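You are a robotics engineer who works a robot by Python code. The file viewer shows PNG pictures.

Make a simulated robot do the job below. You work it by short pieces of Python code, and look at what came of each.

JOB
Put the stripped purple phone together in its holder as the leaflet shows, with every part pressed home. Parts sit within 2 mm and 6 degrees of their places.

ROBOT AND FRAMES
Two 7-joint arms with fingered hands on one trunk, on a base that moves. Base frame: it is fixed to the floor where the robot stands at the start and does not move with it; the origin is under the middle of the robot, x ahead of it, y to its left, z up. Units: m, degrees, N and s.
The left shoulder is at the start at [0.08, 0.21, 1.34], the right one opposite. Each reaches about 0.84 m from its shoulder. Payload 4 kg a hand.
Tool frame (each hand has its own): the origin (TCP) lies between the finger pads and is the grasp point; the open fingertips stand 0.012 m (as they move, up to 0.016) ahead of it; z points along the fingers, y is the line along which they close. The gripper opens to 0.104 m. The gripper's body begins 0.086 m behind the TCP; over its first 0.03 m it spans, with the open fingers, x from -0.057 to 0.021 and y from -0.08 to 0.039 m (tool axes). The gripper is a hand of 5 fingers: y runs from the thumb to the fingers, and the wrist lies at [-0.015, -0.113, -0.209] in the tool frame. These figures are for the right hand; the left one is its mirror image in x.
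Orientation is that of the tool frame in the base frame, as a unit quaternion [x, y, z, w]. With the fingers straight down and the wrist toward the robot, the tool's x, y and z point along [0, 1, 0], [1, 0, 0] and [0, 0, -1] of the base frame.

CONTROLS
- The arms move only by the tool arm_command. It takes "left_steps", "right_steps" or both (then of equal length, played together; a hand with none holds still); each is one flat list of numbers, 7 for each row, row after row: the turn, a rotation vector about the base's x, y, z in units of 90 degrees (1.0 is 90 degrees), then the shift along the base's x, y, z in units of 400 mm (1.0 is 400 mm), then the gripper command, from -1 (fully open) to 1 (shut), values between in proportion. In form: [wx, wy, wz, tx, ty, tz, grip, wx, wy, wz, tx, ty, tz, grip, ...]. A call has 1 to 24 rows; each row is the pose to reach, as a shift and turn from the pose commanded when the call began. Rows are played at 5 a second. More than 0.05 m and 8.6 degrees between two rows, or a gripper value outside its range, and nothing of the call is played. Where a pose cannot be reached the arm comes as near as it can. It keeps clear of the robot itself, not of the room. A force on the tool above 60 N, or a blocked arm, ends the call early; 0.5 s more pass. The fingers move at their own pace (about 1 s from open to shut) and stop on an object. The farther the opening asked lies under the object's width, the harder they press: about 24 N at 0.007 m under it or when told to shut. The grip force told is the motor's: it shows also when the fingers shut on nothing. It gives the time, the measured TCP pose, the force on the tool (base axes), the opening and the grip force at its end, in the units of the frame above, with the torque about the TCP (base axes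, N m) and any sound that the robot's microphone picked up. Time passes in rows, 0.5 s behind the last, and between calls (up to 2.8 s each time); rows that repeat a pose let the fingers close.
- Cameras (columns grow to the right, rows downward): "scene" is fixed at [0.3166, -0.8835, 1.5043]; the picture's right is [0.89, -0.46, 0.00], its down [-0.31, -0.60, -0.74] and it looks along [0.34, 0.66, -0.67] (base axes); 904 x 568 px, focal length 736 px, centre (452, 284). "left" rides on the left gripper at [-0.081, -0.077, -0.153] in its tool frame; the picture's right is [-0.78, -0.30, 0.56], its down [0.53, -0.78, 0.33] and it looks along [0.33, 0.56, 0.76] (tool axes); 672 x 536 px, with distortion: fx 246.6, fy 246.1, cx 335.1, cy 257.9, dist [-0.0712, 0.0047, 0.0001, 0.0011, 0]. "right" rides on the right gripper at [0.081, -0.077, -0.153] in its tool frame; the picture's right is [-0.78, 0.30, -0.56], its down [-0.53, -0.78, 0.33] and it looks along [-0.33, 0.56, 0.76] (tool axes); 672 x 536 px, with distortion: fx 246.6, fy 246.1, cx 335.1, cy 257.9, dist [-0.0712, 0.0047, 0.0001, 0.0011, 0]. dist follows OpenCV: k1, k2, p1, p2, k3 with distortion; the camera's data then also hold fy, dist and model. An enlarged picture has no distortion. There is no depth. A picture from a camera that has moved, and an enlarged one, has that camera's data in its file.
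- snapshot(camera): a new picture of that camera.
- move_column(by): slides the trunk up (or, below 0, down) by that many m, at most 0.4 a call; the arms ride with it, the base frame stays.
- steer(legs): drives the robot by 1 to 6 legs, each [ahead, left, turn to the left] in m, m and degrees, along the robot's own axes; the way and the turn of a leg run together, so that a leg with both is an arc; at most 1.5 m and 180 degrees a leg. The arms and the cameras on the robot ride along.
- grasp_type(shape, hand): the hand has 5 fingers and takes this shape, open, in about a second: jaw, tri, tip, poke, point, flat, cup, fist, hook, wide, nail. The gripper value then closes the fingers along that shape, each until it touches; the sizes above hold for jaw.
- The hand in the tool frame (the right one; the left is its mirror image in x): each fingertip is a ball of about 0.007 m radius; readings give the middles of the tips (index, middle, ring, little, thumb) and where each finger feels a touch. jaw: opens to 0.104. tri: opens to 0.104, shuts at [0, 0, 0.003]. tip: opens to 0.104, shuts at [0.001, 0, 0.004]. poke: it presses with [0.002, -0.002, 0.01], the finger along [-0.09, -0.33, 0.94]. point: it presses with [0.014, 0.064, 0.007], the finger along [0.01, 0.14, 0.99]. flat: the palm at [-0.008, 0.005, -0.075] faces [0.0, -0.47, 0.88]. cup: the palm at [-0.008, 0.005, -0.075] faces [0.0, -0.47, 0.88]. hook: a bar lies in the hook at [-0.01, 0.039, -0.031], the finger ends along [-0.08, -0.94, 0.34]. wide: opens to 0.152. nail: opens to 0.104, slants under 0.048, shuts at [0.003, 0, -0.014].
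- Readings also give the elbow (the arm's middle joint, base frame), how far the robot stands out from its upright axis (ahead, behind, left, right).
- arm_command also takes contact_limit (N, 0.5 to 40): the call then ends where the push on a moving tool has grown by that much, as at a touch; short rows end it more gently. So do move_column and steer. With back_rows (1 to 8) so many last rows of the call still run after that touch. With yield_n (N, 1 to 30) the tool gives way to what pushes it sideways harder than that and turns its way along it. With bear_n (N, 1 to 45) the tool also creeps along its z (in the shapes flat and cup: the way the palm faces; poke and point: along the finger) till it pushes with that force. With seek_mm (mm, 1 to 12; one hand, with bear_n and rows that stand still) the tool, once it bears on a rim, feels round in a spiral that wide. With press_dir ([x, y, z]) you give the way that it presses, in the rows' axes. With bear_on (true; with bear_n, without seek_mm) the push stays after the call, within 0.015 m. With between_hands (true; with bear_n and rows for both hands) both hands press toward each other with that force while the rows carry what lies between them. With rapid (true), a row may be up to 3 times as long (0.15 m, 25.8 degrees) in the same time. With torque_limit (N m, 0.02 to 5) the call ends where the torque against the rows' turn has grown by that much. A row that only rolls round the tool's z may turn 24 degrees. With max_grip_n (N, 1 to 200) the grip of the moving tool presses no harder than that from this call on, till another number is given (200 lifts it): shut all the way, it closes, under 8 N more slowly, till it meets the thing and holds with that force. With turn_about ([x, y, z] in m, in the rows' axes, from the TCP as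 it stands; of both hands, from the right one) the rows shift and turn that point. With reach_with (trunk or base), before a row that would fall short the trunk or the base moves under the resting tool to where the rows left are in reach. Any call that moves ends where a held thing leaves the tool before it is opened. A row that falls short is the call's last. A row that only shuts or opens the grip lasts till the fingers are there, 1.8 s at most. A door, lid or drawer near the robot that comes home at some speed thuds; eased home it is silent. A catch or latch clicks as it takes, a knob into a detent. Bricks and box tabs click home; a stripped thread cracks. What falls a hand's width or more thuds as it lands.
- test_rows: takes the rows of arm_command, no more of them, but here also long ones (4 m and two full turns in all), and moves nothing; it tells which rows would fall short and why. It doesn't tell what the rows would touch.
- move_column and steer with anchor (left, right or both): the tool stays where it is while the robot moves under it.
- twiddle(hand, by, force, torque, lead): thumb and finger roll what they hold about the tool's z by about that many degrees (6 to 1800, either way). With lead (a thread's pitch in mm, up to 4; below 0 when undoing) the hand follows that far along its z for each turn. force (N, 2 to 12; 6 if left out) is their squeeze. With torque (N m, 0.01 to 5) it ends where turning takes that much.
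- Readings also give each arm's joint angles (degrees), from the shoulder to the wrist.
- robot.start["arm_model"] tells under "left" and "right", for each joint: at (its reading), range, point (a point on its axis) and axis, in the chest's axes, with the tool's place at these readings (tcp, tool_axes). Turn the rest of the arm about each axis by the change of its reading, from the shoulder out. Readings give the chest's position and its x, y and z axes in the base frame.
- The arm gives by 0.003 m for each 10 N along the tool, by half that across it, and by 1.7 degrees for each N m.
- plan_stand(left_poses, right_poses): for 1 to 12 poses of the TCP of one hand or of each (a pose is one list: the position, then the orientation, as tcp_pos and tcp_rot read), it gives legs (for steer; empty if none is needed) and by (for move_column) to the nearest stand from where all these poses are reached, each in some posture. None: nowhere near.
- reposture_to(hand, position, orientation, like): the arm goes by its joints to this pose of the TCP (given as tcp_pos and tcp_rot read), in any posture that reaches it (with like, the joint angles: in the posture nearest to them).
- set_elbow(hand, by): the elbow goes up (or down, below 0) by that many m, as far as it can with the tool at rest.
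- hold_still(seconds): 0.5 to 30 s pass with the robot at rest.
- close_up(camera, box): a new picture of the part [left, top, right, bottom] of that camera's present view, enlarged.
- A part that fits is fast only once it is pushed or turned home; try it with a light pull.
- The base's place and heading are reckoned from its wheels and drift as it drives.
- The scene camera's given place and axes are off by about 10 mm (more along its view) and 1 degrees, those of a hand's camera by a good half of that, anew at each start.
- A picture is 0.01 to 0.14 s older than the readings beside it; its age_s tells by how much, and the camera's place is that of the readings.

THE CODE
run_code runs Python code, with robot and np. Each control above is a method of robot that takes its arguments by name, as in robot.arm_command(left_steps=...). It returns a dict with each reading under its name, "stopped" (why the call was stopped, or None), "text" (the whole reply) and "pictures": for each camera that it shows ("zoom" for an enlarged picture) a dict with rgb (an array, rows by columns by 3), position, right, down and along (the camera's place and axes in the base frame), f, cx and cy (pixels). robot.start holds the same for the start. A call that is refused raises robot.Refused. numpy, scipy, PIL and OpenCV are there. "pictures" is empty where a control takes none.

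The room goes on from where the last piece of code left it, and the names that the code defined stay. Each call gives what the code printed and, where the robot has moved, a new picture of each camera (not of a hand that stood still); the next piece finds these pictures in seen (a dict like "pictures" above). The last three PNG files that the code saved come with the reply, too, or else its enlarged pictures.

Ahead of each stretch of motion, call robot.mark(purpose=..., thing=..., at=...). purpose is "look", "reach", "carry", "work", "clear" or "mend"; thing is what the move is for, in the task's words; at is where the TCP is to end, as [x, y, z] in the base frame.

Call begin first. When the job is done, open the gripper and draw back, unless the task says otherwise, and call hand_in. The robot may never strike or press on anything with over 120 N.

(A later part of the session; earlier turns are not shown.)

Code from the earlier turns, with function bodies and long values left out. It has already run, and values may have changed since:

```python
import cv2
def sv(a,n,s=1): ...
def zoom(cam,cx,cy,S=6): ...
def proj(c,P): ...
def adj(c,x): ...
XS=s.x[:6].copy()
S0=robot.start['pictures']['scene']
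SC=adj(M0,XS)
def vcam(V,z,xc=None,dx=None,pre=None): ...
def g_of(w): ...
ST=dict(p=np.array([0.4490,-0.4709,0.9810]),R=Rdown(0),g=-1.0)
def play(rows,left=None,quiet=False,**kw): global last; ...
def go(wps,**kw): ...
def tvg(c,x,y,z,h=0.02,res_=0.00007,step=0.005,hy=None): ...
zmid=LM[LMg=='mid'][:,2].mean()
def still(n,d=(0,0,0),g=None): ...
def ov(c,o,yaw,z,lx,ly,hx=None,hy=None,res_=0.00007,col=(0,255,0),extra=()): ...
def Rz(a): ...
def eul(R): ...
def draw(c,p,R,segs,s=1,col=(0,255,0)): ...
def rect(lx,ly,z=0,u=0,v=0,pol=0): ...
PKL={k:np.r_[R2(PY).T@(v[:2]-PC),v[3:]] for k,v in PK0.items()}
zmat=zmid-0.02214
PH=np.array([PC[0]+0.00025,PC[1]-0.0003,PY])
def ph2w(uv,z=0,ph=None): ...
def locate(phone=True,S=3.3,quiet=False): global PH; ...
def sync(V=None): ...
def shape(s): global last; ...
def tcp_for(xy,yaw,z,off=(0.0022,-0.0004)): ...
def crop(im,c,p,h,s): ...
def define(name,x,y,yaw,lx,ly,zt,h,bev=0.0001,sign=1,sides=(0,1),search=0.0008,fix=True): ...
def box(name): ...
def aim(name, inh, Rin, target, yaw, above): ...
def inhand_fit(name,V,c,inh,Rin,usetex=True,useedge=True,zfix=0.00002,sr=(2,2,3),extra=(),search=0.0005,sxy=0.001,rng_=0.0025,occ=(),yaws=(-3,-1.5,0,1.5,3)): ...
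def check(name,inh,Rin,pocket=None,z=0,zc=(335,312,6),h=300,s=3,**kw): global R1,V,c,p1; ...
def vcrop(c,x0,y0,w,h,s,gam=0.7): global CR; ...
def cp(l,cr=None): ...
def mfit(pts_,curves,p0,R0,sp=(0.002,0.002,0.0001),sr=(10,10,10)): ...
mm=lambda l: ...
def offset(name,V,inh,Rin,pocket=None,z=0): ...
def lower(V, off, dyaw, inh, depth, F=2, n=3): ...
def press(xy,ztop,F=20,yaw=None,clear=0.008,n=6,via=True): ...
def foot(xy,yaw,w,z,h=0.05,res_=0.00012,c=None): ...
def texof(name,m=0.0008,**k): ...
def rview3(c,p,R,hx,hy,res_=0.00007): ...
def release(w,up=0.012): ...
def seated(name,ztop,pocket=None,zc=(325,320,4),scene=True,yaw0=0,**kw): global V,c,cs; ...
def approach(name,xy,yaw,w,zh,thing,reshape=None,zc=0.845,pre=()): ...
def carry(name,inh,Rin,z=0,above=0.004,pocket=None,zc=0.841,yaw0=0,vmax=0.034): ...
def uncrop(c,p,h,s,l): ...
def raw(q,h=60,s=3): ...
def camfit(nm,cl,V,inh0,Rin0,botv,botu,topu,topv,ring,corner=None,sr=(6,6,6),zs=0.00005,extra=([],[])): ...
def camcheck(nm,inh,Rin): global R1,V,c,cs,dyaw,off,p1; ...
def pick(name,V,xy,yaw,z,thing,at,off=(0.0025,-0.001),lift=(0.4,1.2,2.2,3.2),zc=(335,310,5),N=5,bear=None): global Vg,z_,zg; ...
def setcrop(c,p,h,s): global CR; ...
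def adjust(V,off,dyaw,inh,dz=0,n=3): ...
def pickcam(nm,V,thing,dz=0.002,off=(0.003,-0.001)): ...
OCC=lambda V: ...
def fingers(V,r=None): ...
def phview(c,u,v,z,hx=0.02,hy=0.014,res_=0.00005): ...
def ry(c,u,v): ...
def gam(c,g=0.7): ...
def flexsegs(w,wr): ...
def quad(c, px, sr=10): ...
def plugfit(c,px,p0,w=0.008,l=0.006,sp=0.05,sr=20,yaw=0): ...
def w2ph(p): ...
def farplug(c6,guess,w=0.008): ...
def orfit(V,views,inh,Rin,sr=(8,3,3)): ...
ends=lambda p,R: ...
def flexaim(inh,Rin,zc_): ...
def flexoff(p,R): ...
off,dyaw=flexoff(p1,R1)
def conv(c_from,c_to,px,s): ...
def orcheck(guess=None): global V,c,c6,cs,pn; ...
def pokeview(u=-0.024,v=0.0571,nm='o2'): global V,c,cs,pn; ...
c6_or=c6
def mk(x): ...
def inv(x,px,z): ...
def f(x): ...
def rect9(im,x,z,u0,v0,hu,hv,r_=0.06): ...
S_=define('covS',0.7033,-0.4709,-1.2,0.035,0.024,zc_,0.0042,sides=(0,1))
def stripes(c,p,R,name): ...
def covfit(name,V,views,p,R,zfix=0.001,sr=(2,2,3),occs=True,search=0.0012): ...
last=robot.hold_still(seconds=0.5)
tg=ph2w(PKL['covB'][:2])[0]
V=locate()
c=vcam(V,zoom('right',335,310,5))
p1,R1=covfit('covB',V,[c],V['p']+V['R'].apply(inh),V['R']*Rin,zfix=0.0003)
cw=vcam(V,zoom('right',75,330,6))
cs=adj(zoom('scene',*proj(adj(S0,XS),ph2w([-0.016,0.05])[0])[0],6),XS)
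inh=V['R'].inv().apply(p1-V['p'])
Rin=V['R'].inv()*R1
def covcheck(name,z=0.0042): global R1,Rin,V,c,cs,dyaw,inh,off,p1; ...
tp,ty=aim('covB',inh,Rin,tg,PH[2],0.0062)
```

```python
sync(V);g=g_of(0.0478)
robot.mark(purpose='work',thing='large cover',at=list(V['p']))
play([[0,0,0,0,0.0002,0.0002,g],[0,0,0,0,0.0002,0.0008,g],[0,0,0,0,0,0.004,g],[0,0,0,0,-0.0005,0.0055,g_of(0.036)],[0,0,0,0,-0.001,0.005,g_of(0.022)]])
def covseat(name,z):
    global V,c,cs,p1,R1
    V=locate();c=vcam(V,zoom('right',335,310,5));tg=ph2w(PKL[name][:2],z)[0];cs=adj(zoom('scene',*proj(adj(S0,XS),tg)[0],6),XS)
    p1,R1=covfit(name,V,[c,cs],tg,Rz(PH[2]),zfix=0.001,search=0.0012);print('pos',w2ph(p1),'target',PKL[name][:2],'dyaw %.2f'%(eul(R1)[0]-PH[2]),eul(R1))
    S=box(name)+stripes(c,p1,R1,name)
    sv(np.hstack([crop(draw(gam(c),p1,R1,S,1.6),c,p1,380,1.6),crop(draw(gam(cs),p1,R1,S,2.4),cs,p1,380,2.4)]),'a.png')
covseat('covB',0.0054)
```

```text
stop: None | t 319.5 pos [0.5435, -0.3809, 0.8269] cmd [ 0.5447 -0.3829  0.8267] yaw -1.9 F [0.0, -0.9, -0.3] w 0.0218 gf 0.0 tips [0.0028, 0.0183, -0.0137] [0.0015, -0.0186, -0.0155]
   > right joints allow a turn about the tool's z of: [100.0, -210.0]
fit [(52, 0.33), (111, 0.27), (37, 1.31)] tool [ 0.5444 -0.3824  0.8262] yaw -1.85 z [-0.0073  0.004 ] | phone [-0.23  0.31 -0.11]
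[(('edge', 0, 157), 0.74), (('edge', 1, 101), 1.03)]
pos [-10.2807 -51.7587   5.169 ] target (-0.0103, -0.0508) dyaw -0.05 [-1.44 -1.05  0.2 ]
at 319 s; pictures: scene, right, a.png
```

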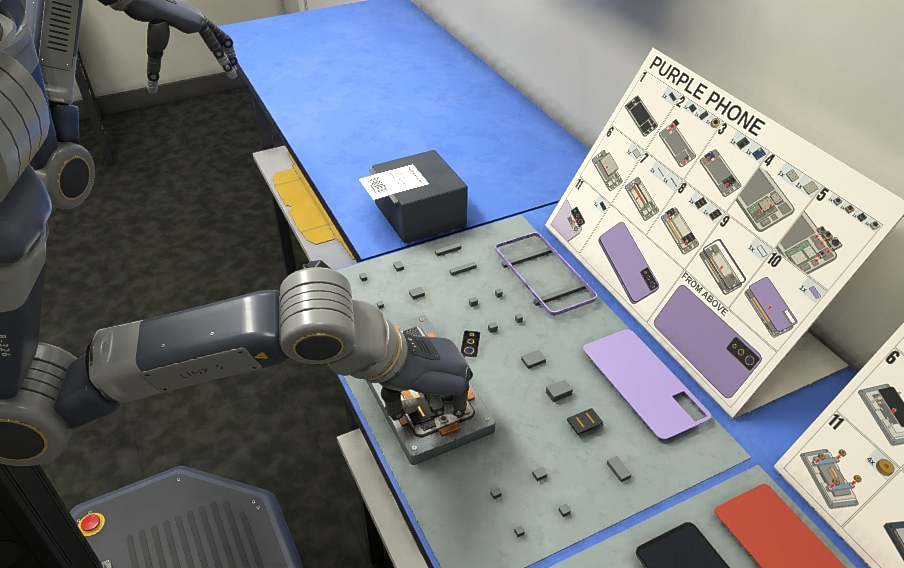

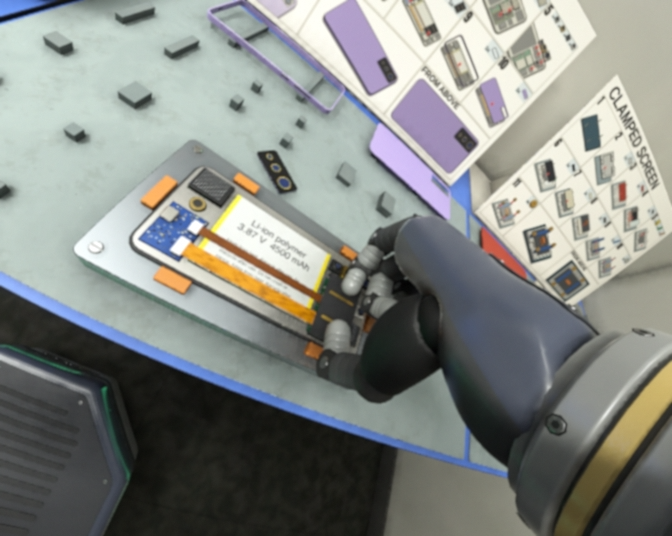

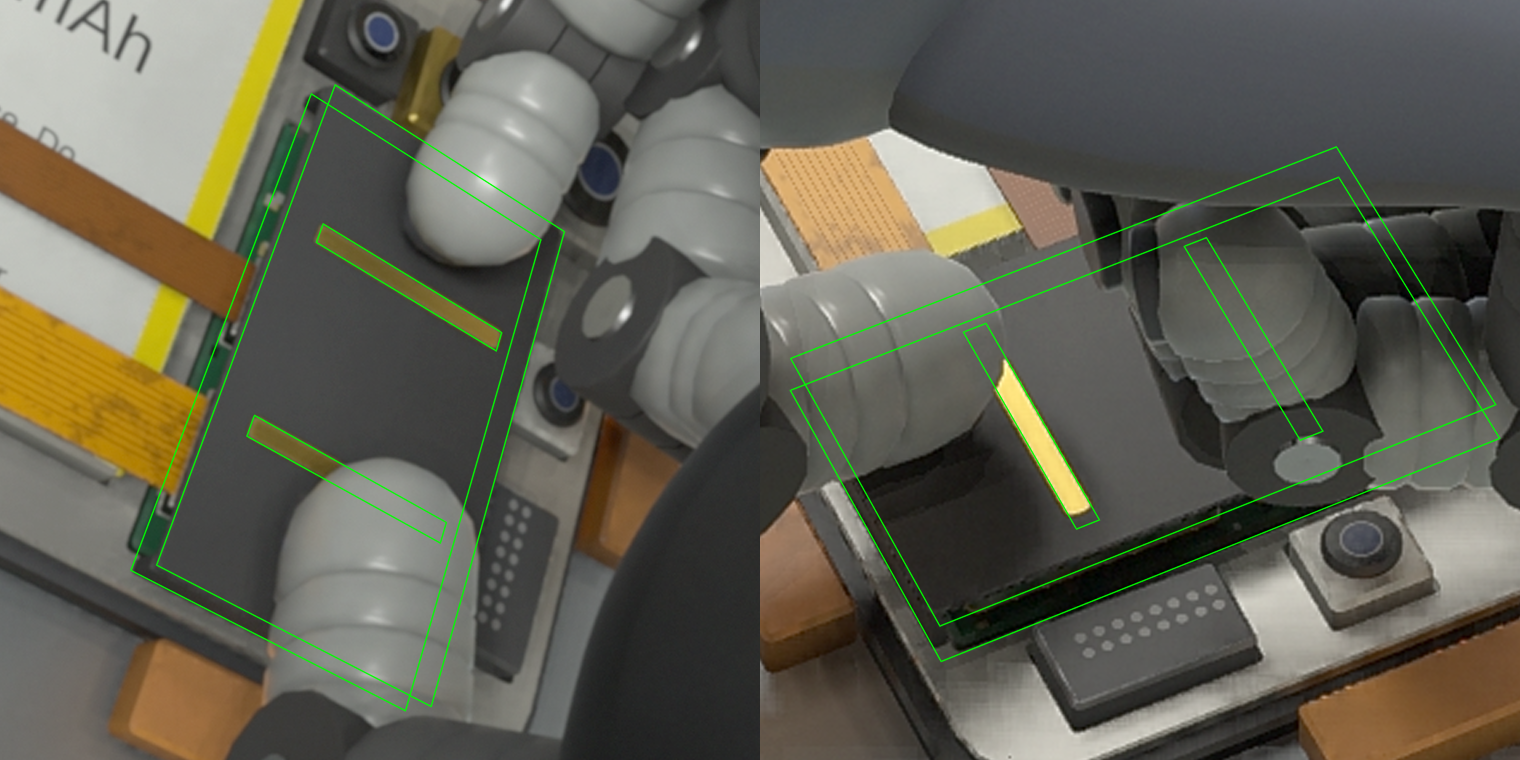

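```python
sync(V)
r=play([[0,0,0,0,0,-0.002,ST['g']]]+[[0,0,0,0,0,-0.004,ST['g']]]*5,bear_n=12,press_dir=[0,0,-1])
covseat('covB',0.0044)
```

```text
stop: None | t 321.2 pos [0.5454, -0.3805, 0.8207] cmd [ 0.5444 -0.3824  0.8207] yaw -1.9 F [0.5, -0.5, 12.7] w 0.0217 gf 0.1 tips [0.0028, 0.0183, -0.0137] [0.0019, -0.0183, -0.0147]
   > right_mean force: [-0.5, 0.2, 13.39]
   > right_touch: [[0.0063, 0.0159, -0.0067], -, -, -, [-0.0014, -0.0162, -0.0077]]
   > right joints allow a turn about the tool's z of: [100.0, -210.0]
   > heard: snap
fit [(58, 0.37), (117, 0.27), (33, 1.29)] tool [ 0.5456 -0.3828  0.8212] yaw -1.88 z [0.0046 0.003 ] | phone [-0.14  0.22 -0.05]
[(('edge', 0, 141), 0.65), (('edge', 1, 87), 1.8)]
pos [-10.2402 -51.3235   4.081 ] target (-0.0103, -0.0508) dyaw -0.39 [-1.72 -0.62 -0.1 ]
at 321 s; pictures: scene, right, a.png
```

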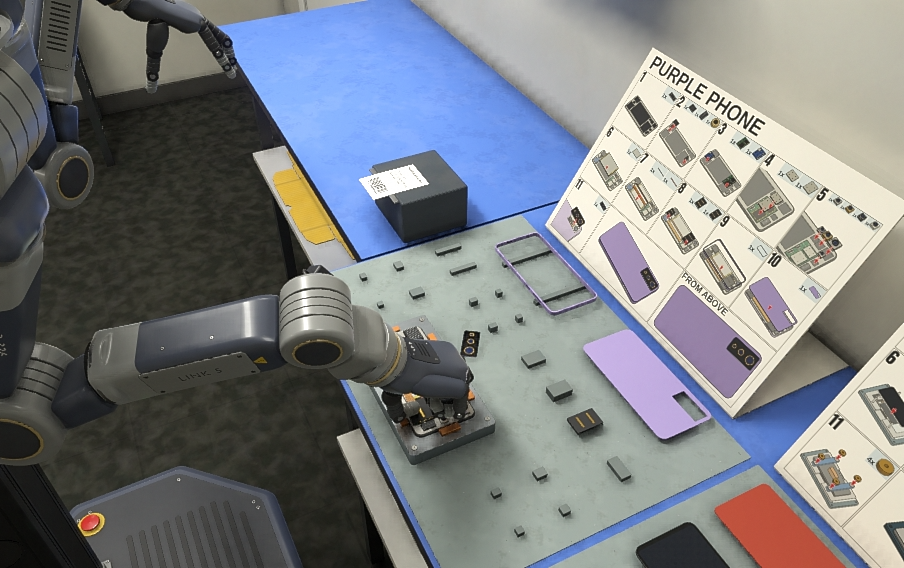

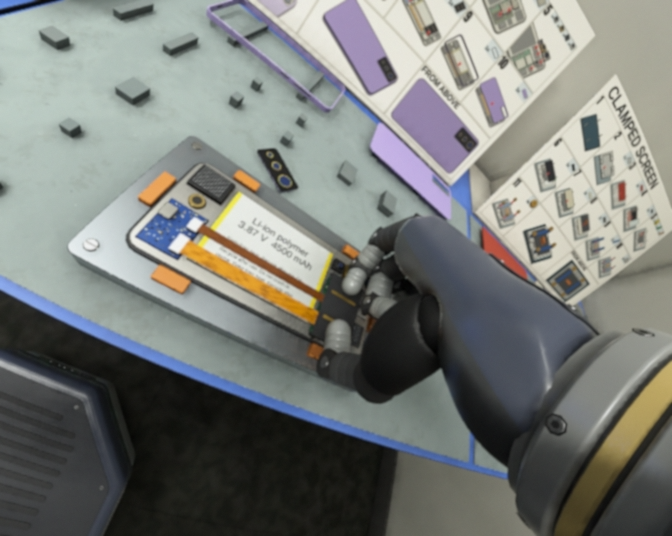

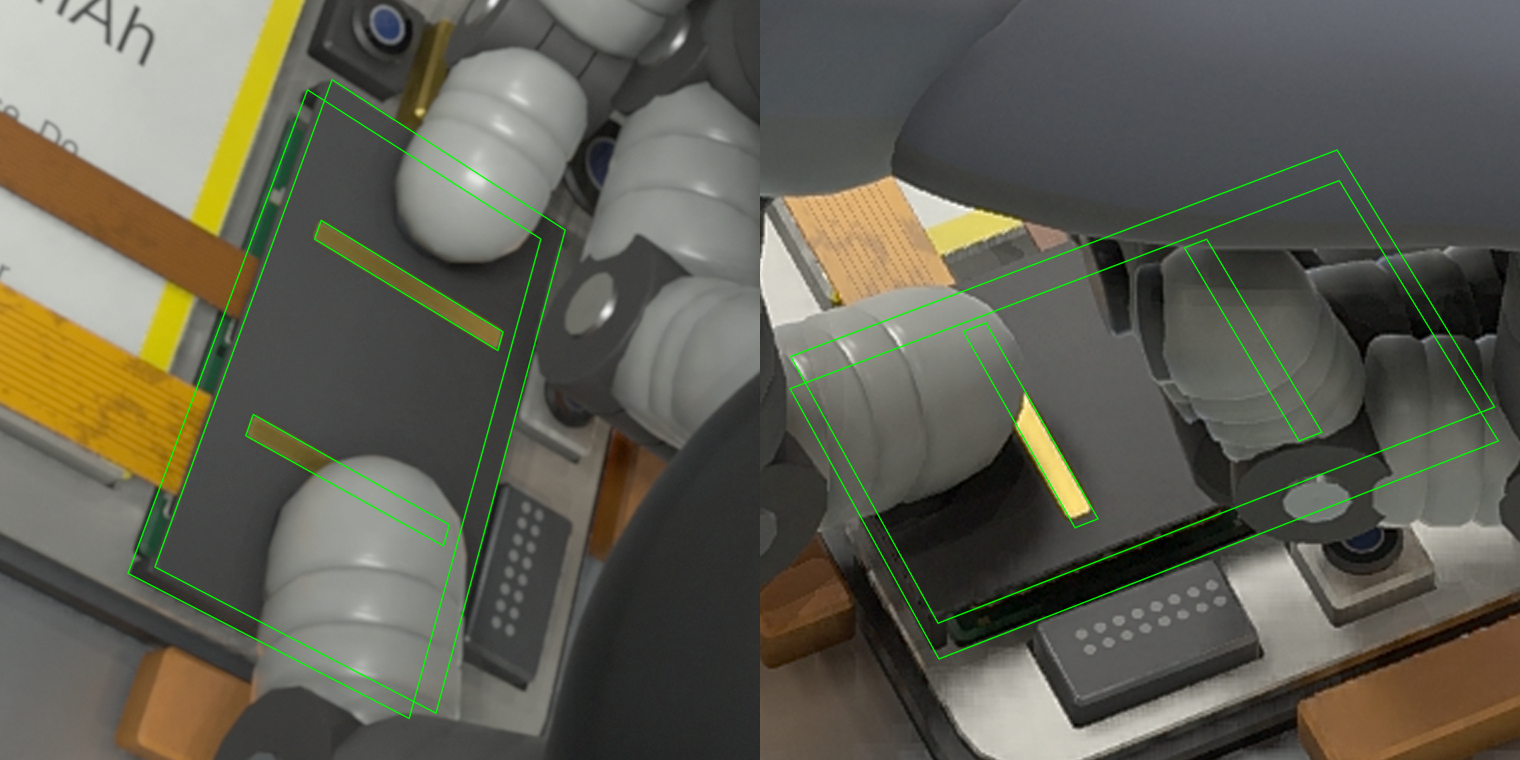

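```python
sync(V);ST['p'][2]-=0.006
approach('covS',S_['p'][:2],-1.3,0.036,S_['p'][2]-0.0071+0.003,'small cover',zc=0.84)
V=locate();c=vcam(V,zoom('right',335,310,5));print(last['right_fingertips'])
p1,R1=covfit('covS',V,[c,SC],S_['p'],Rz(S_['yaw']),occs=False,sr=(0.3,0.3,1));print(p1,(p1-S_['p'])*1000,eul(R1),V['R'].inv().apply(p1-V['p']))
sv(draw(gam(c),p1,R1,box('covS')+stripes(c,p1,R1,'covS'),1.3),'a.png')
```

```text
stop: None | t 323.7 pos [0.7012, -0.4719, 0.8084] cmd [ 0.7034 -0.4734  0.8103] yaw -1.3 F [-0.3, 0.3, 0.1] w 0.0355 gf 0.1 tips [0.002, 0.0255, -0.0137] [0.0012, -0.0254, -0.0157]
   > right joints allow a turn about the tool's z of: [130.0, -80.0]
fit [(32, 0.28), (12, 0.55), (58, 0.36)] tool [ 0.7012 -0.4733  0.808 ] yaw -1.20 z [-0.0049  0.0029] | phone [-0.07  0.28 -0.02]
[[0.002, 0.0255, -0.0137], [-0.0093, -0.0035, -0.0479], [-0.0253, -0.0067, -0.055], [-0.0362, -0.0087, -0.0608], [0.0012, -0.0254, -0.0157]]
[(('edge', 0, 211), 0.58), (('edge', 1, 224), 0.4)]
[ 0.7031 -0.4711  0.8145] [0.0169 0.0767 0.0388] [-1.28 -0.11 -0.03] [ 0.0023  0.0018 -0.0065]
at 324 s; pictures: scene, right, a.png
```

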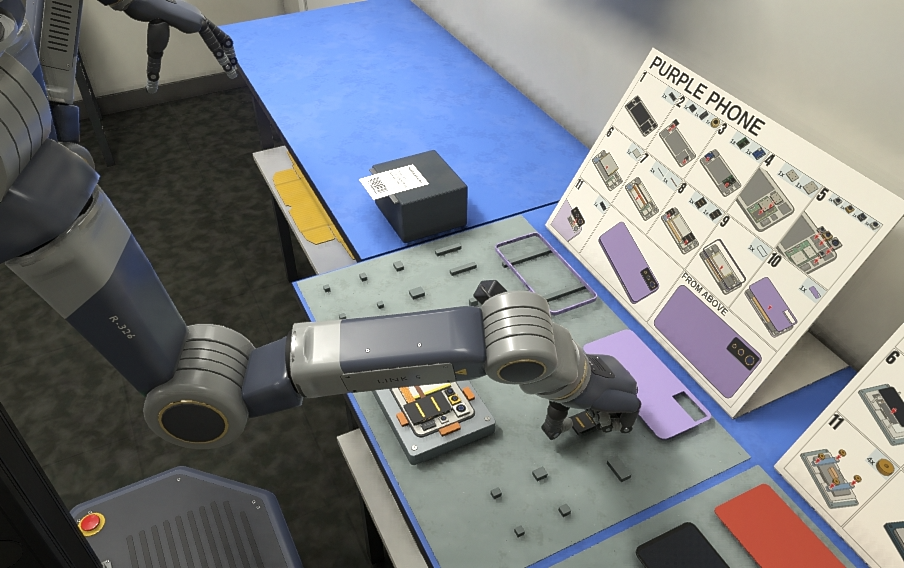

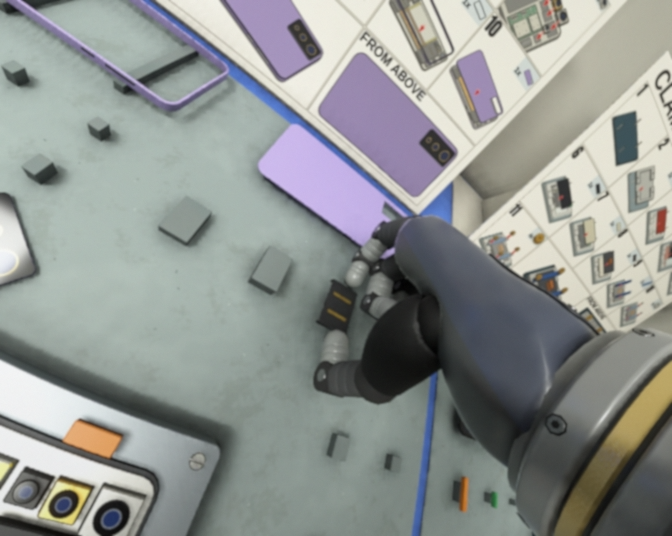

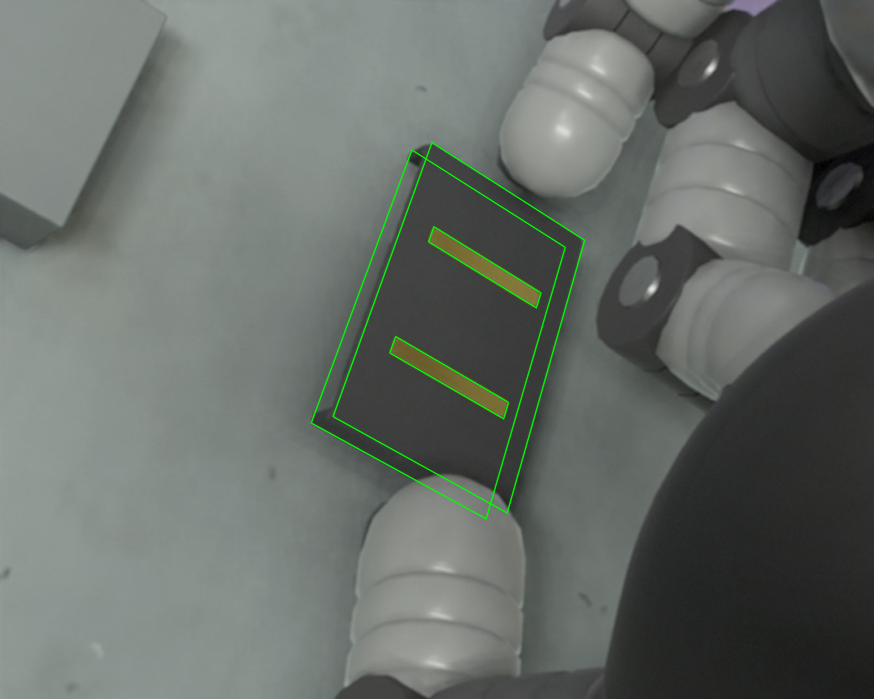

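```python
S_['p']=p1.copy()
tp=tcp_for(S_['p'],-1.3,0.8050,(-0.0003,-0.0004));sync(V);dd=tp-V['p']
play([[0,0,0,*(dd[:2]*0.8),0,ST['g']],[0,0,0,*dd[:2],-0.0012,ST['g']],[0,0,0,*dd,ST['g']],[0,0,0,*dd,ST['g']]])
play(still(1,g=1),max_grip_n=5)
Vg=locate(phone=False);sync(Vg)
tg=ph2w(PKL['covS'][:2])[0]
robot.mark(purpose='carry',thing='small cover',at=[tg[0],tg[1],zmid-0.004])
inh=Vg['R'].inv().apply(S_['p']-Vg['p']);Rin=Vg['R'].inv()*Rz(S_['yaw']);print(inh)
play([[0,0,0,0,0,0.008*k,1] for k in(0.4,1.2,2.2,3.2)],quiet=True)
V=locate(phone=False,quiet=True);c=vcam(V,zoom('right',335,310,5))
p1,R1=covfit('covS',V,[c],V['p']+V['R'].apply(inh),V['R']*Rin,zfix=0.0003);inh=V['R'].inv().apply(p1-V['p']);Rin=V['R'].inv()*R1;print(inh,eul(R1))
assert last['right_gripper_width']>0.025
carry('covS',inh,Rin,above=0.0062,zc=0.838,vmax=0.03)
covcheck('covS')
```

```text
stop: None | t 324.5 pos [0.7041, -0.4703, 0.8063] cmd [ 0.7035 -0.4708  0.805 ] yaw -1.3 F [0.0, -0.6, -0.3] w 0.0355 gf 0.0 tips [0.002, 0.0255, -0.0137] [0.0012, -0.0254, -0.0157]
   > right joints allow a turn about the tool's z of: [130.0, -80.0]
stop: None | t 325.6 pos [0.7038, -0.4699, 0.8061] cmd [ 0.7035 -0.4708  0.805 ] yaw -1.3 F [-1.2, 0.4, 0.5] w 0.029 gf 5.2 tips [0.0023, 0.0226, -0.0137] [0.002, -0.0239, -0.0149]
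   > right_mean force: [0.1, -0.17, 0.42]
   > right_touch: [[-0.0039, 0.0163, -0.0081], -, -, -, [-0.002, -0.019, -0.0068]]
   > right joints allow a turn about the tool's z of: [130.0, -80.0]
fit [(30, 0.12)] tool [ 0.7043 -0.471   0.8062] yaw -1.22 z [-0.0043  0.0017] | phone [-0.07  0.28 -0.02]
[-0.0001 -0.0012 -0.0083]
[(('edge', 0, 215), 0.46)]
[ 0.0003 -0.0012 -0.0084] [-1.18 -0.79 -0.49]
[ 0.5422 -0.2647  0.8268] -1.3474320738406513
stop: None | t 329.7 pos [0.541, -0.262, 0.8274] cmd [ 0.5422 -0.2647  0.8268] yaw -1.3 F [0.3, 0.7, 0.5] w 0.029 gf 4.7 tips [0.0023, 0.0226, -0.0137] [0.002, -0.0239, -0.0149]
   > right_touch: [[-0.0016, 0.0169, -0.0087], -, -, -, [-0.0017, -0.0175, -0.007]]
   > right joints allow a turn about the tool's z of: [80.0, -230.0]
fit [(48, 0.51), (32, 0.33), (112, 0.64)] tool [ 0.5415 -0.264   0.828 ] yaw -1.20 z [-0.0077 -0.0009] | phone [-0.08  0.3  -0.01]
[(('edge', 0, 215), 0.71), (('edge', 1, 132), 1.58)]
inh [-0.0001 -0.001  -0.0079] pos [-17.0381  65.4157  11.1626] off [-0.5152  0.4138  0.    ] dyaw 0.63 [-0.66 -1.82 -0.43]
at 330 s; pictures: scene, right, a.png
```

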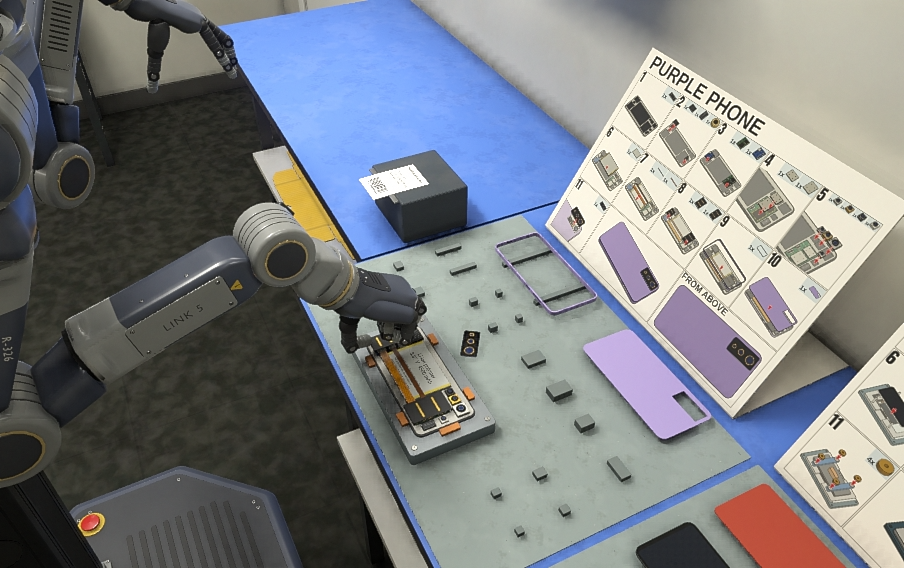

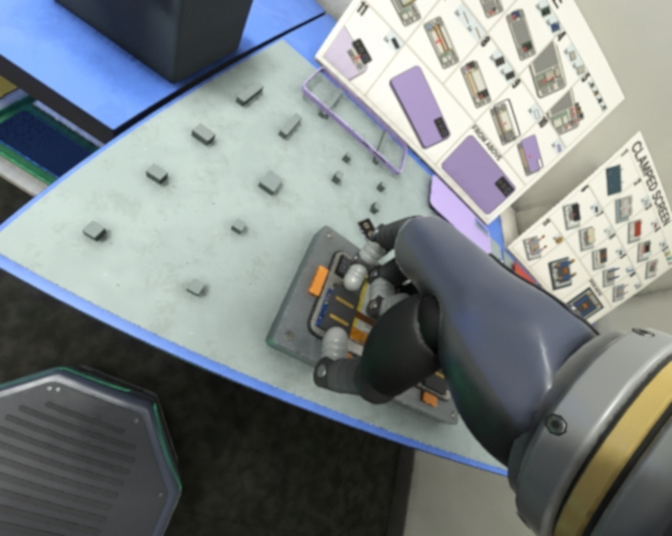

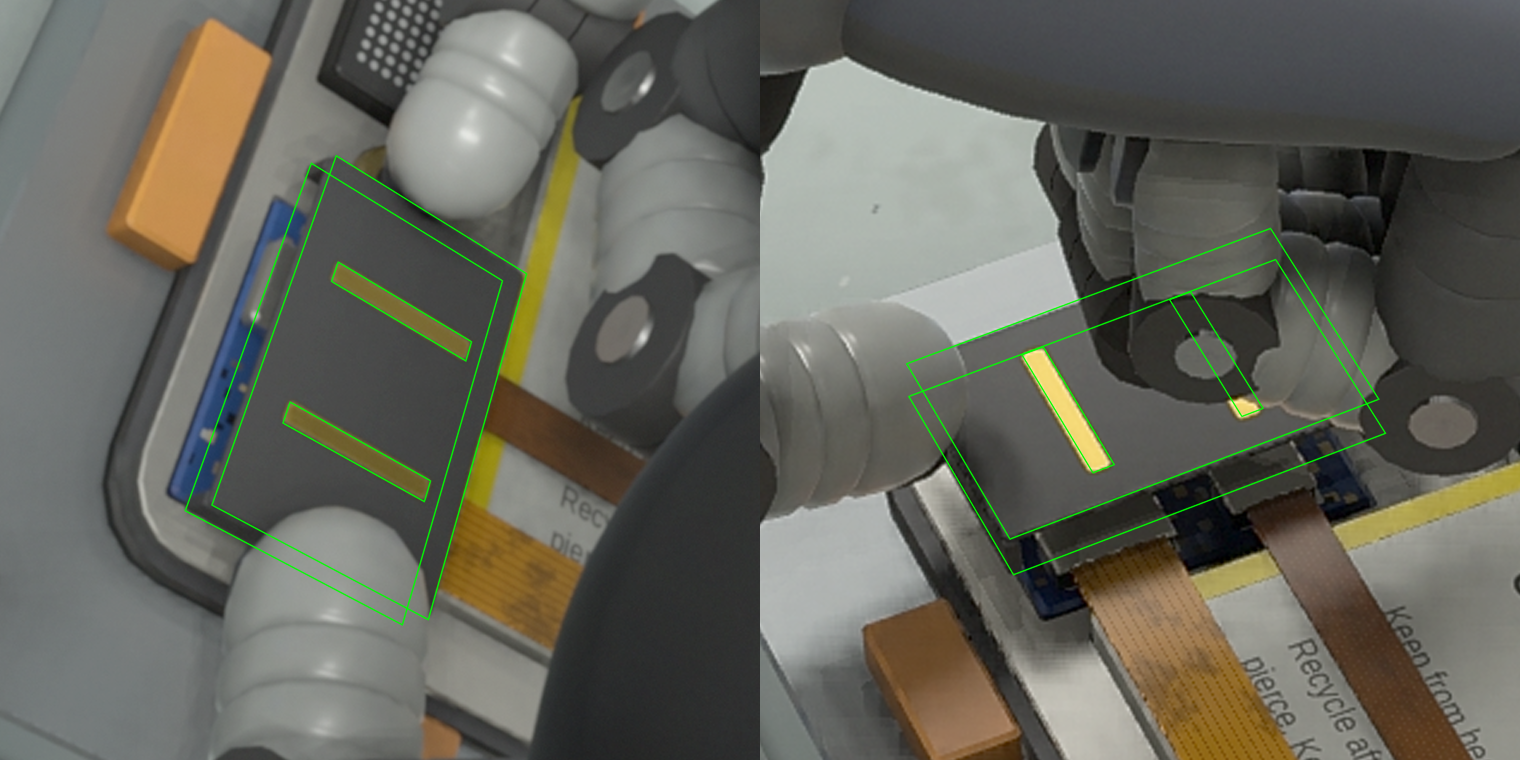

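```python
r=lower(V,off,0,inh,0.0058,F=3,n=3)
covcheck('covS')
```

```text
stop: None | t 330.6 pos [0.5414, -0.2636, 0.8208] cmd [ 0.542  -0.2644  0.8208] yaw -1.1 F [-0.5, 0.1, 4.0] w 0.0295 gf 5.0 tips [0.0019, 0.0228, -0.0147] [0.0016, -0.0231, -0.0154]
   > right_mean force: [0.64, -0.18, 3.73]
   > right_touch: [[-0.0024, 0.0173, -0.0082], -, -, -, [-0.002, -0.0174, -0.0074]]
   > right joints allow a turn about the tool's z of: [80.0, -230.0]
   > heard: snap
fit [(48, 0.63), (52, 0.24), (103, 0.53)] tool [ 0.5418 -0.2648  0.8216] yaw -1.18 z [-0.0048  0.0004] | phone [-0.02  0.32 -0.03]
[(('edge', 0, 218), 0.57), (('edge', 1, 140), 1.23)]
inh [-0.0001 -0.0009 -0.0085] pos [-16.7449  64.5504   5.3767] off [-0.2734 -0.4461  0.    ] dyaw 0.14 [-1.17 -0.91 -0.1 ]
at 331 s; pictures: scene, right, a.png
```

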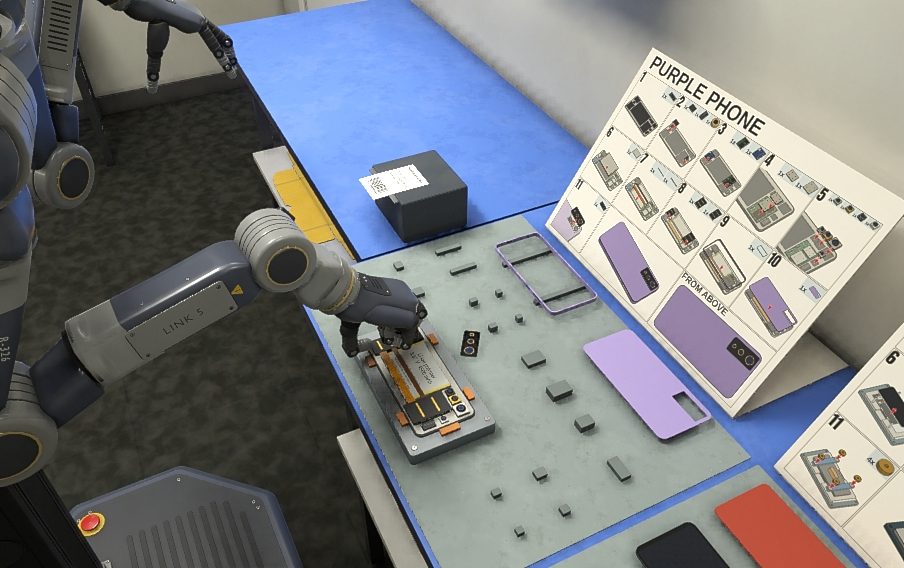

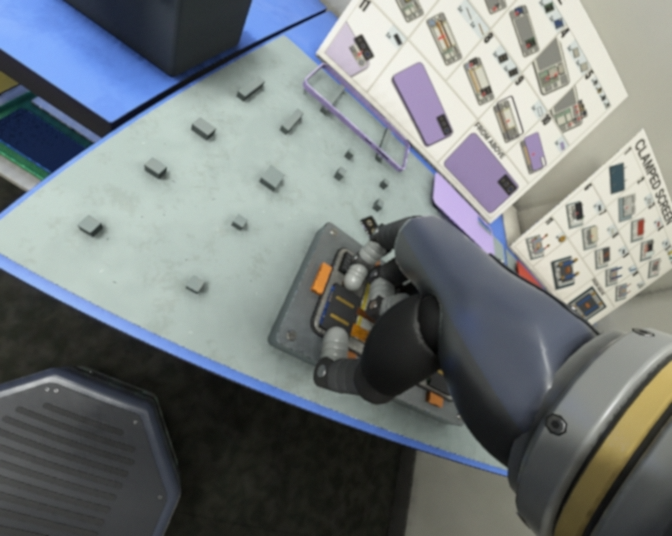

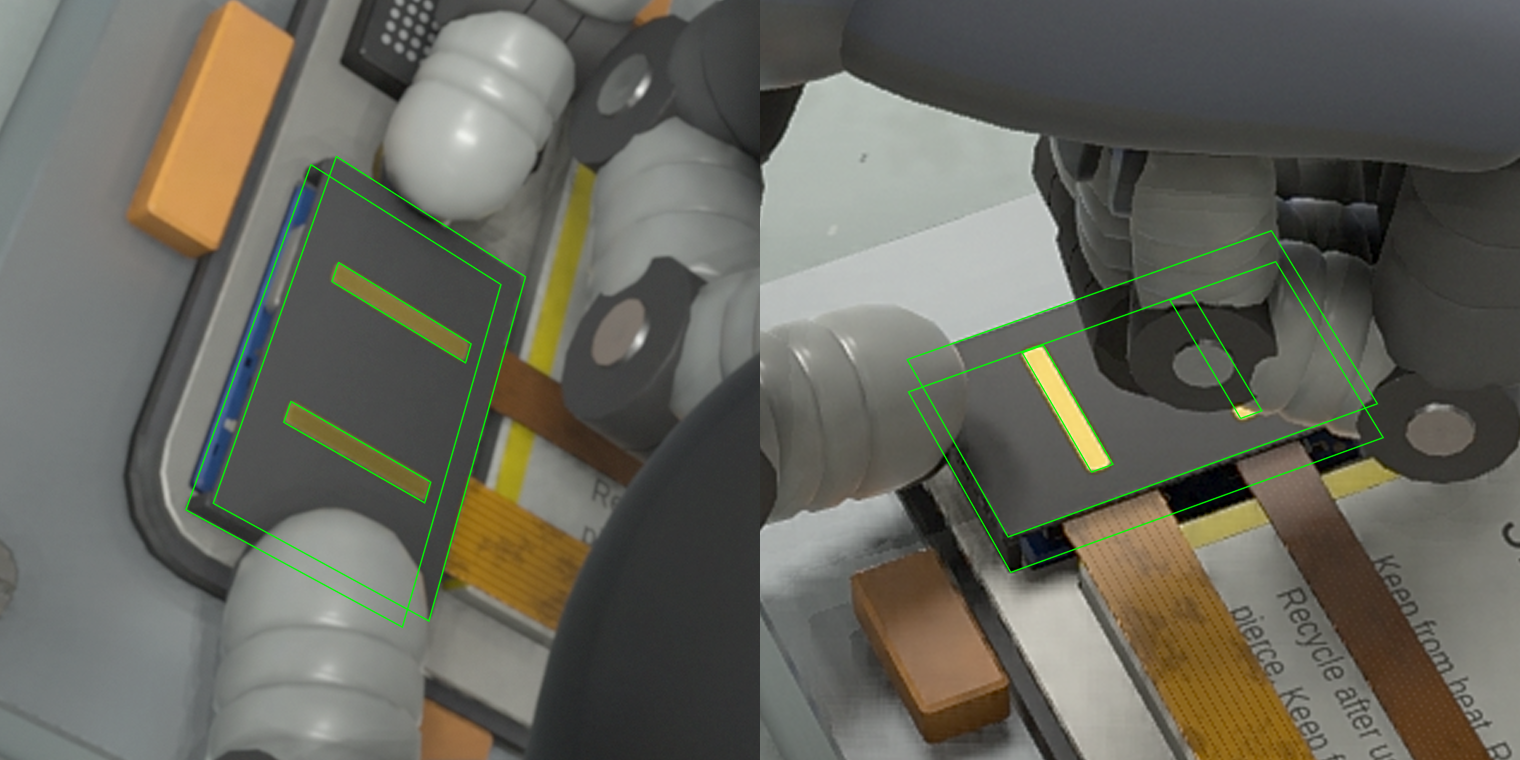

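```python
sync(V);ST['p'][2]-=0.0018
robot.mark(purpose='clear',thing='small cover',at=list(V['p']+[0,0,0.015]))
g=g_of(0.036)
play([[0,0,0,0,0,0.0012,1],[0,0,0,0,0,0.002,g],[0,0,0,0,0,0.003,g],[0,0,0,0,0,0.009,g],[0,0,0,0,0,0.018,g]],quiet=True)
robot.mark(purpose='reach',thing='frame',at=[0.807,-0.222,0.818])
go([(np.r_[0.58,-0.26,0.85],None,None),(np.r_[0.72,-0.235,0.855],-1.3,None)],vmax=0.034,quiet=True)
shape('tri');sync()
V=locate()
cs=adj(zoom('scene',*proj(adj(S0,XS),ph2w([0,0])[0])[0],5),XS);cs_full=cs
sv(cv2.resize(gam(cs)['rgb'][20:550,230:680],None,fx=2.2,fy=2.2,interpolation=cv2.INTER_CUBIC),'a.png')
zfr=zmat+0.0071+0.0063
sv(tvg(SC,0.806,-0.223,zfr,h=0.045,res_=0.00013,step=0.01,hy=0.09),'b.png')
for nm in('covB','covS'):
    tg=ph2w(PKL[nm][:2],0.0045)[0];c_s=adj(zoom('scene',*proj(adj(S0,XS),tg)[0],6),XS);u=proj(V['full'],tg)[0];print(nm,u)
print(proj(V['full'],ph2w([[0,0.06],[0,-0.05]])))
```

```text
fit [(42, 0.5), (25, 0.68), (117, 0.42)] tool [ 0.7196 -0.2356  0.8541] yaw -1.26 z [-0.0033 -0.0001] | phone [-0.06  0.17 -0.04]
covB [414.0636 654.7021]
covS [248.6472 675.7909]
[[269.9435 614.2505]
 [409.8531 623.4468]]
at 335 s; pictures: scene, right, a.png, b.png
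```

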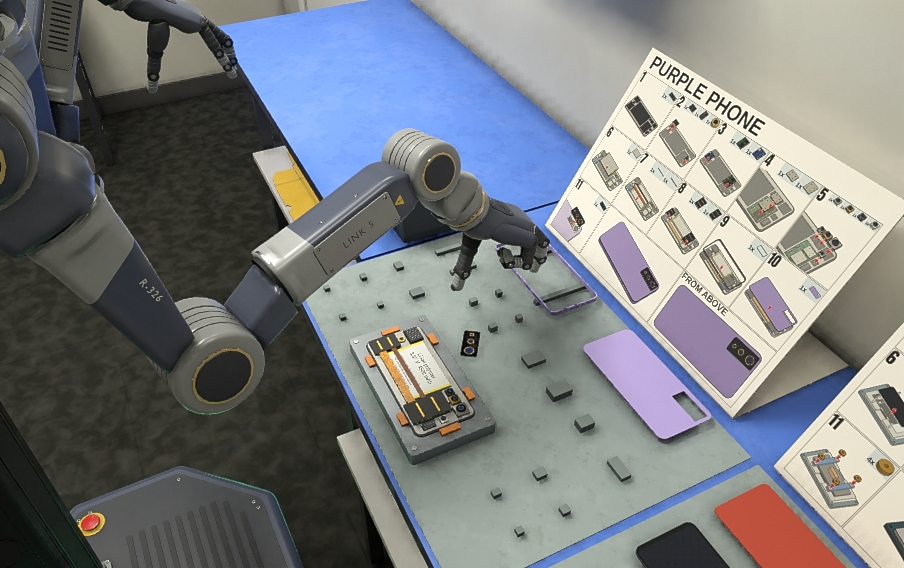

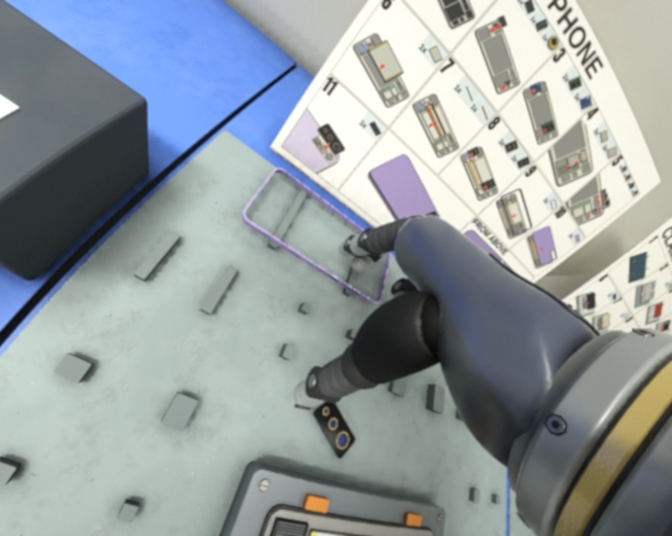

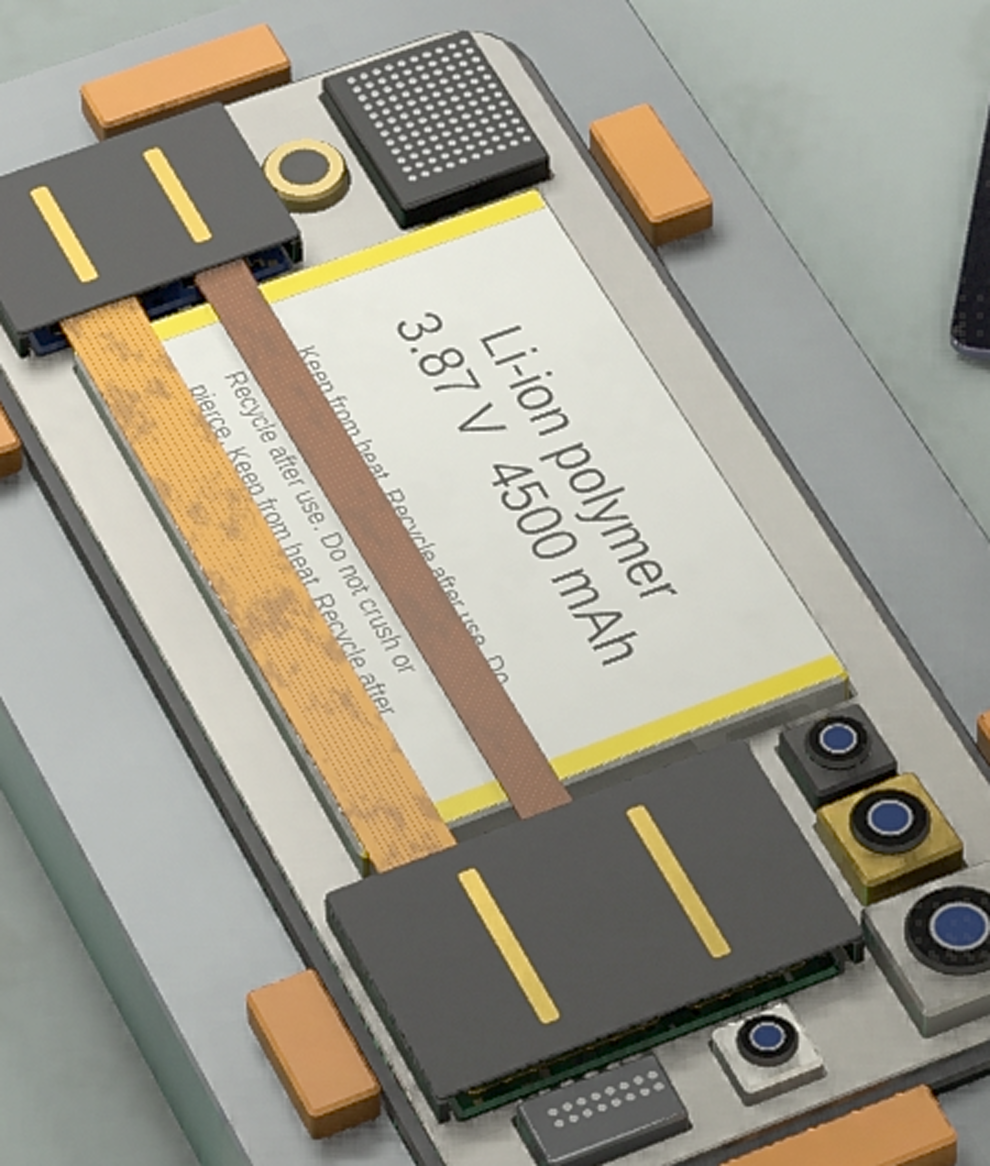

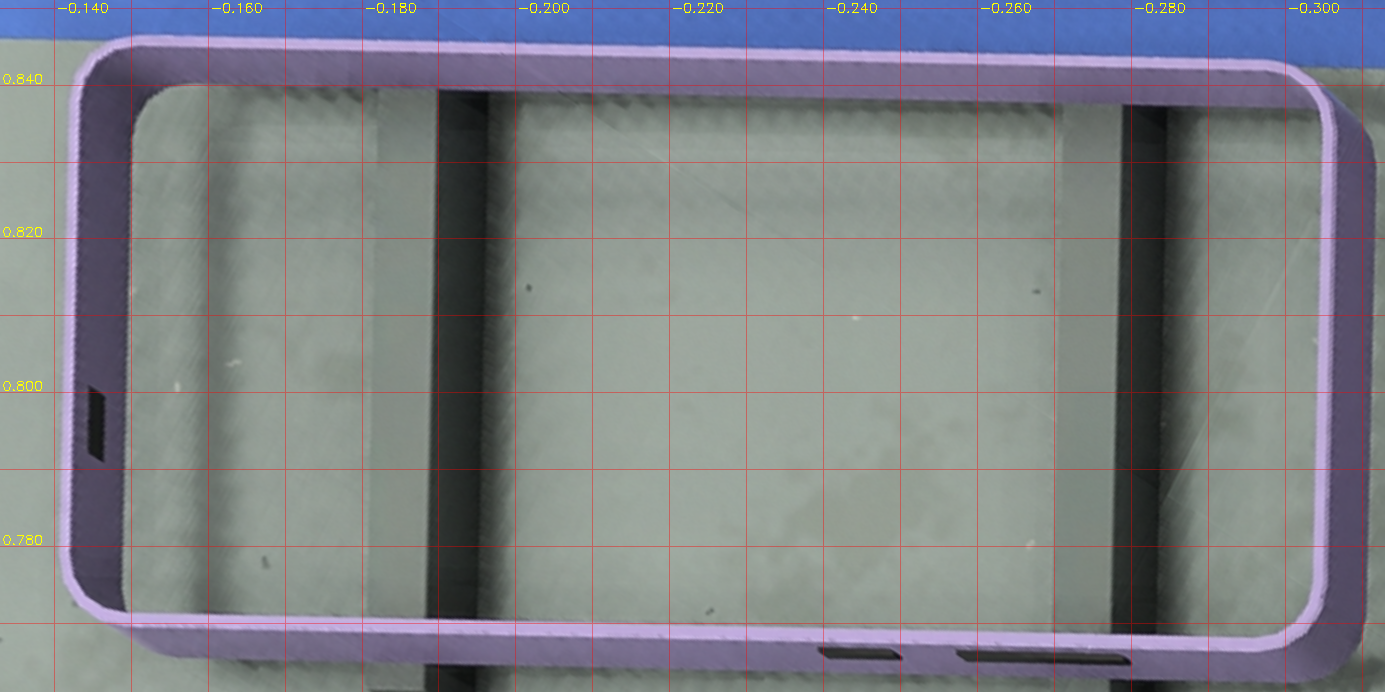

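```python
out=[]
for grp,ce in(([('covS',0.0044,0.035,0.024),('spk',0.0025,0.018,0.0238)],(0.0,0.064)),([('covB',0.0044,0.049,0.030),('ear',0.0025,0.016,0.009),('camW',0.0017,0.0088,0.0088),('camB',0.003,0.0157,0.0157),('camG',0.0026,0.012,0.012),('camS',0.0025,0.01,0.01)],(-0.002,-0.056))):
    c_s=gam(adj(zoom('scene',*proj(adj(S0,XS),ph2w(ce)[0])[0],6),XS),0.6);im=3
    for nm,zt,lx,ly in grp:
        im=draw(c_s,ph2w(PKL[nm][:2],zt)[0],Rz(PH[2]),rect(lx,ly,0)+(rect(lx,ly,-zt) if nm[:3]=='cov' else []),im)
    out.append(crop(im,c_s,ph2w(ce)[0],520,3)[230:810])
sv(np.vstack(out),'a.png')
F_=define('frame',0.8063,-0.2238,-1.3,0.076,0.164,zfr,0.0063,sign=-1,fix=False) 
blank2=ov(SC,F_['p'],F_['yaw'],zfr,0.076,0.164,res_=0.00012,extra=[(0,0,0.073,0.161)]);sv(blank2,'b.png')
```

```text
frame [ 806.87 -223.35   -1.24   76.08  164.03] 0.020
at 335 s; pictures: a.png, b.png
```

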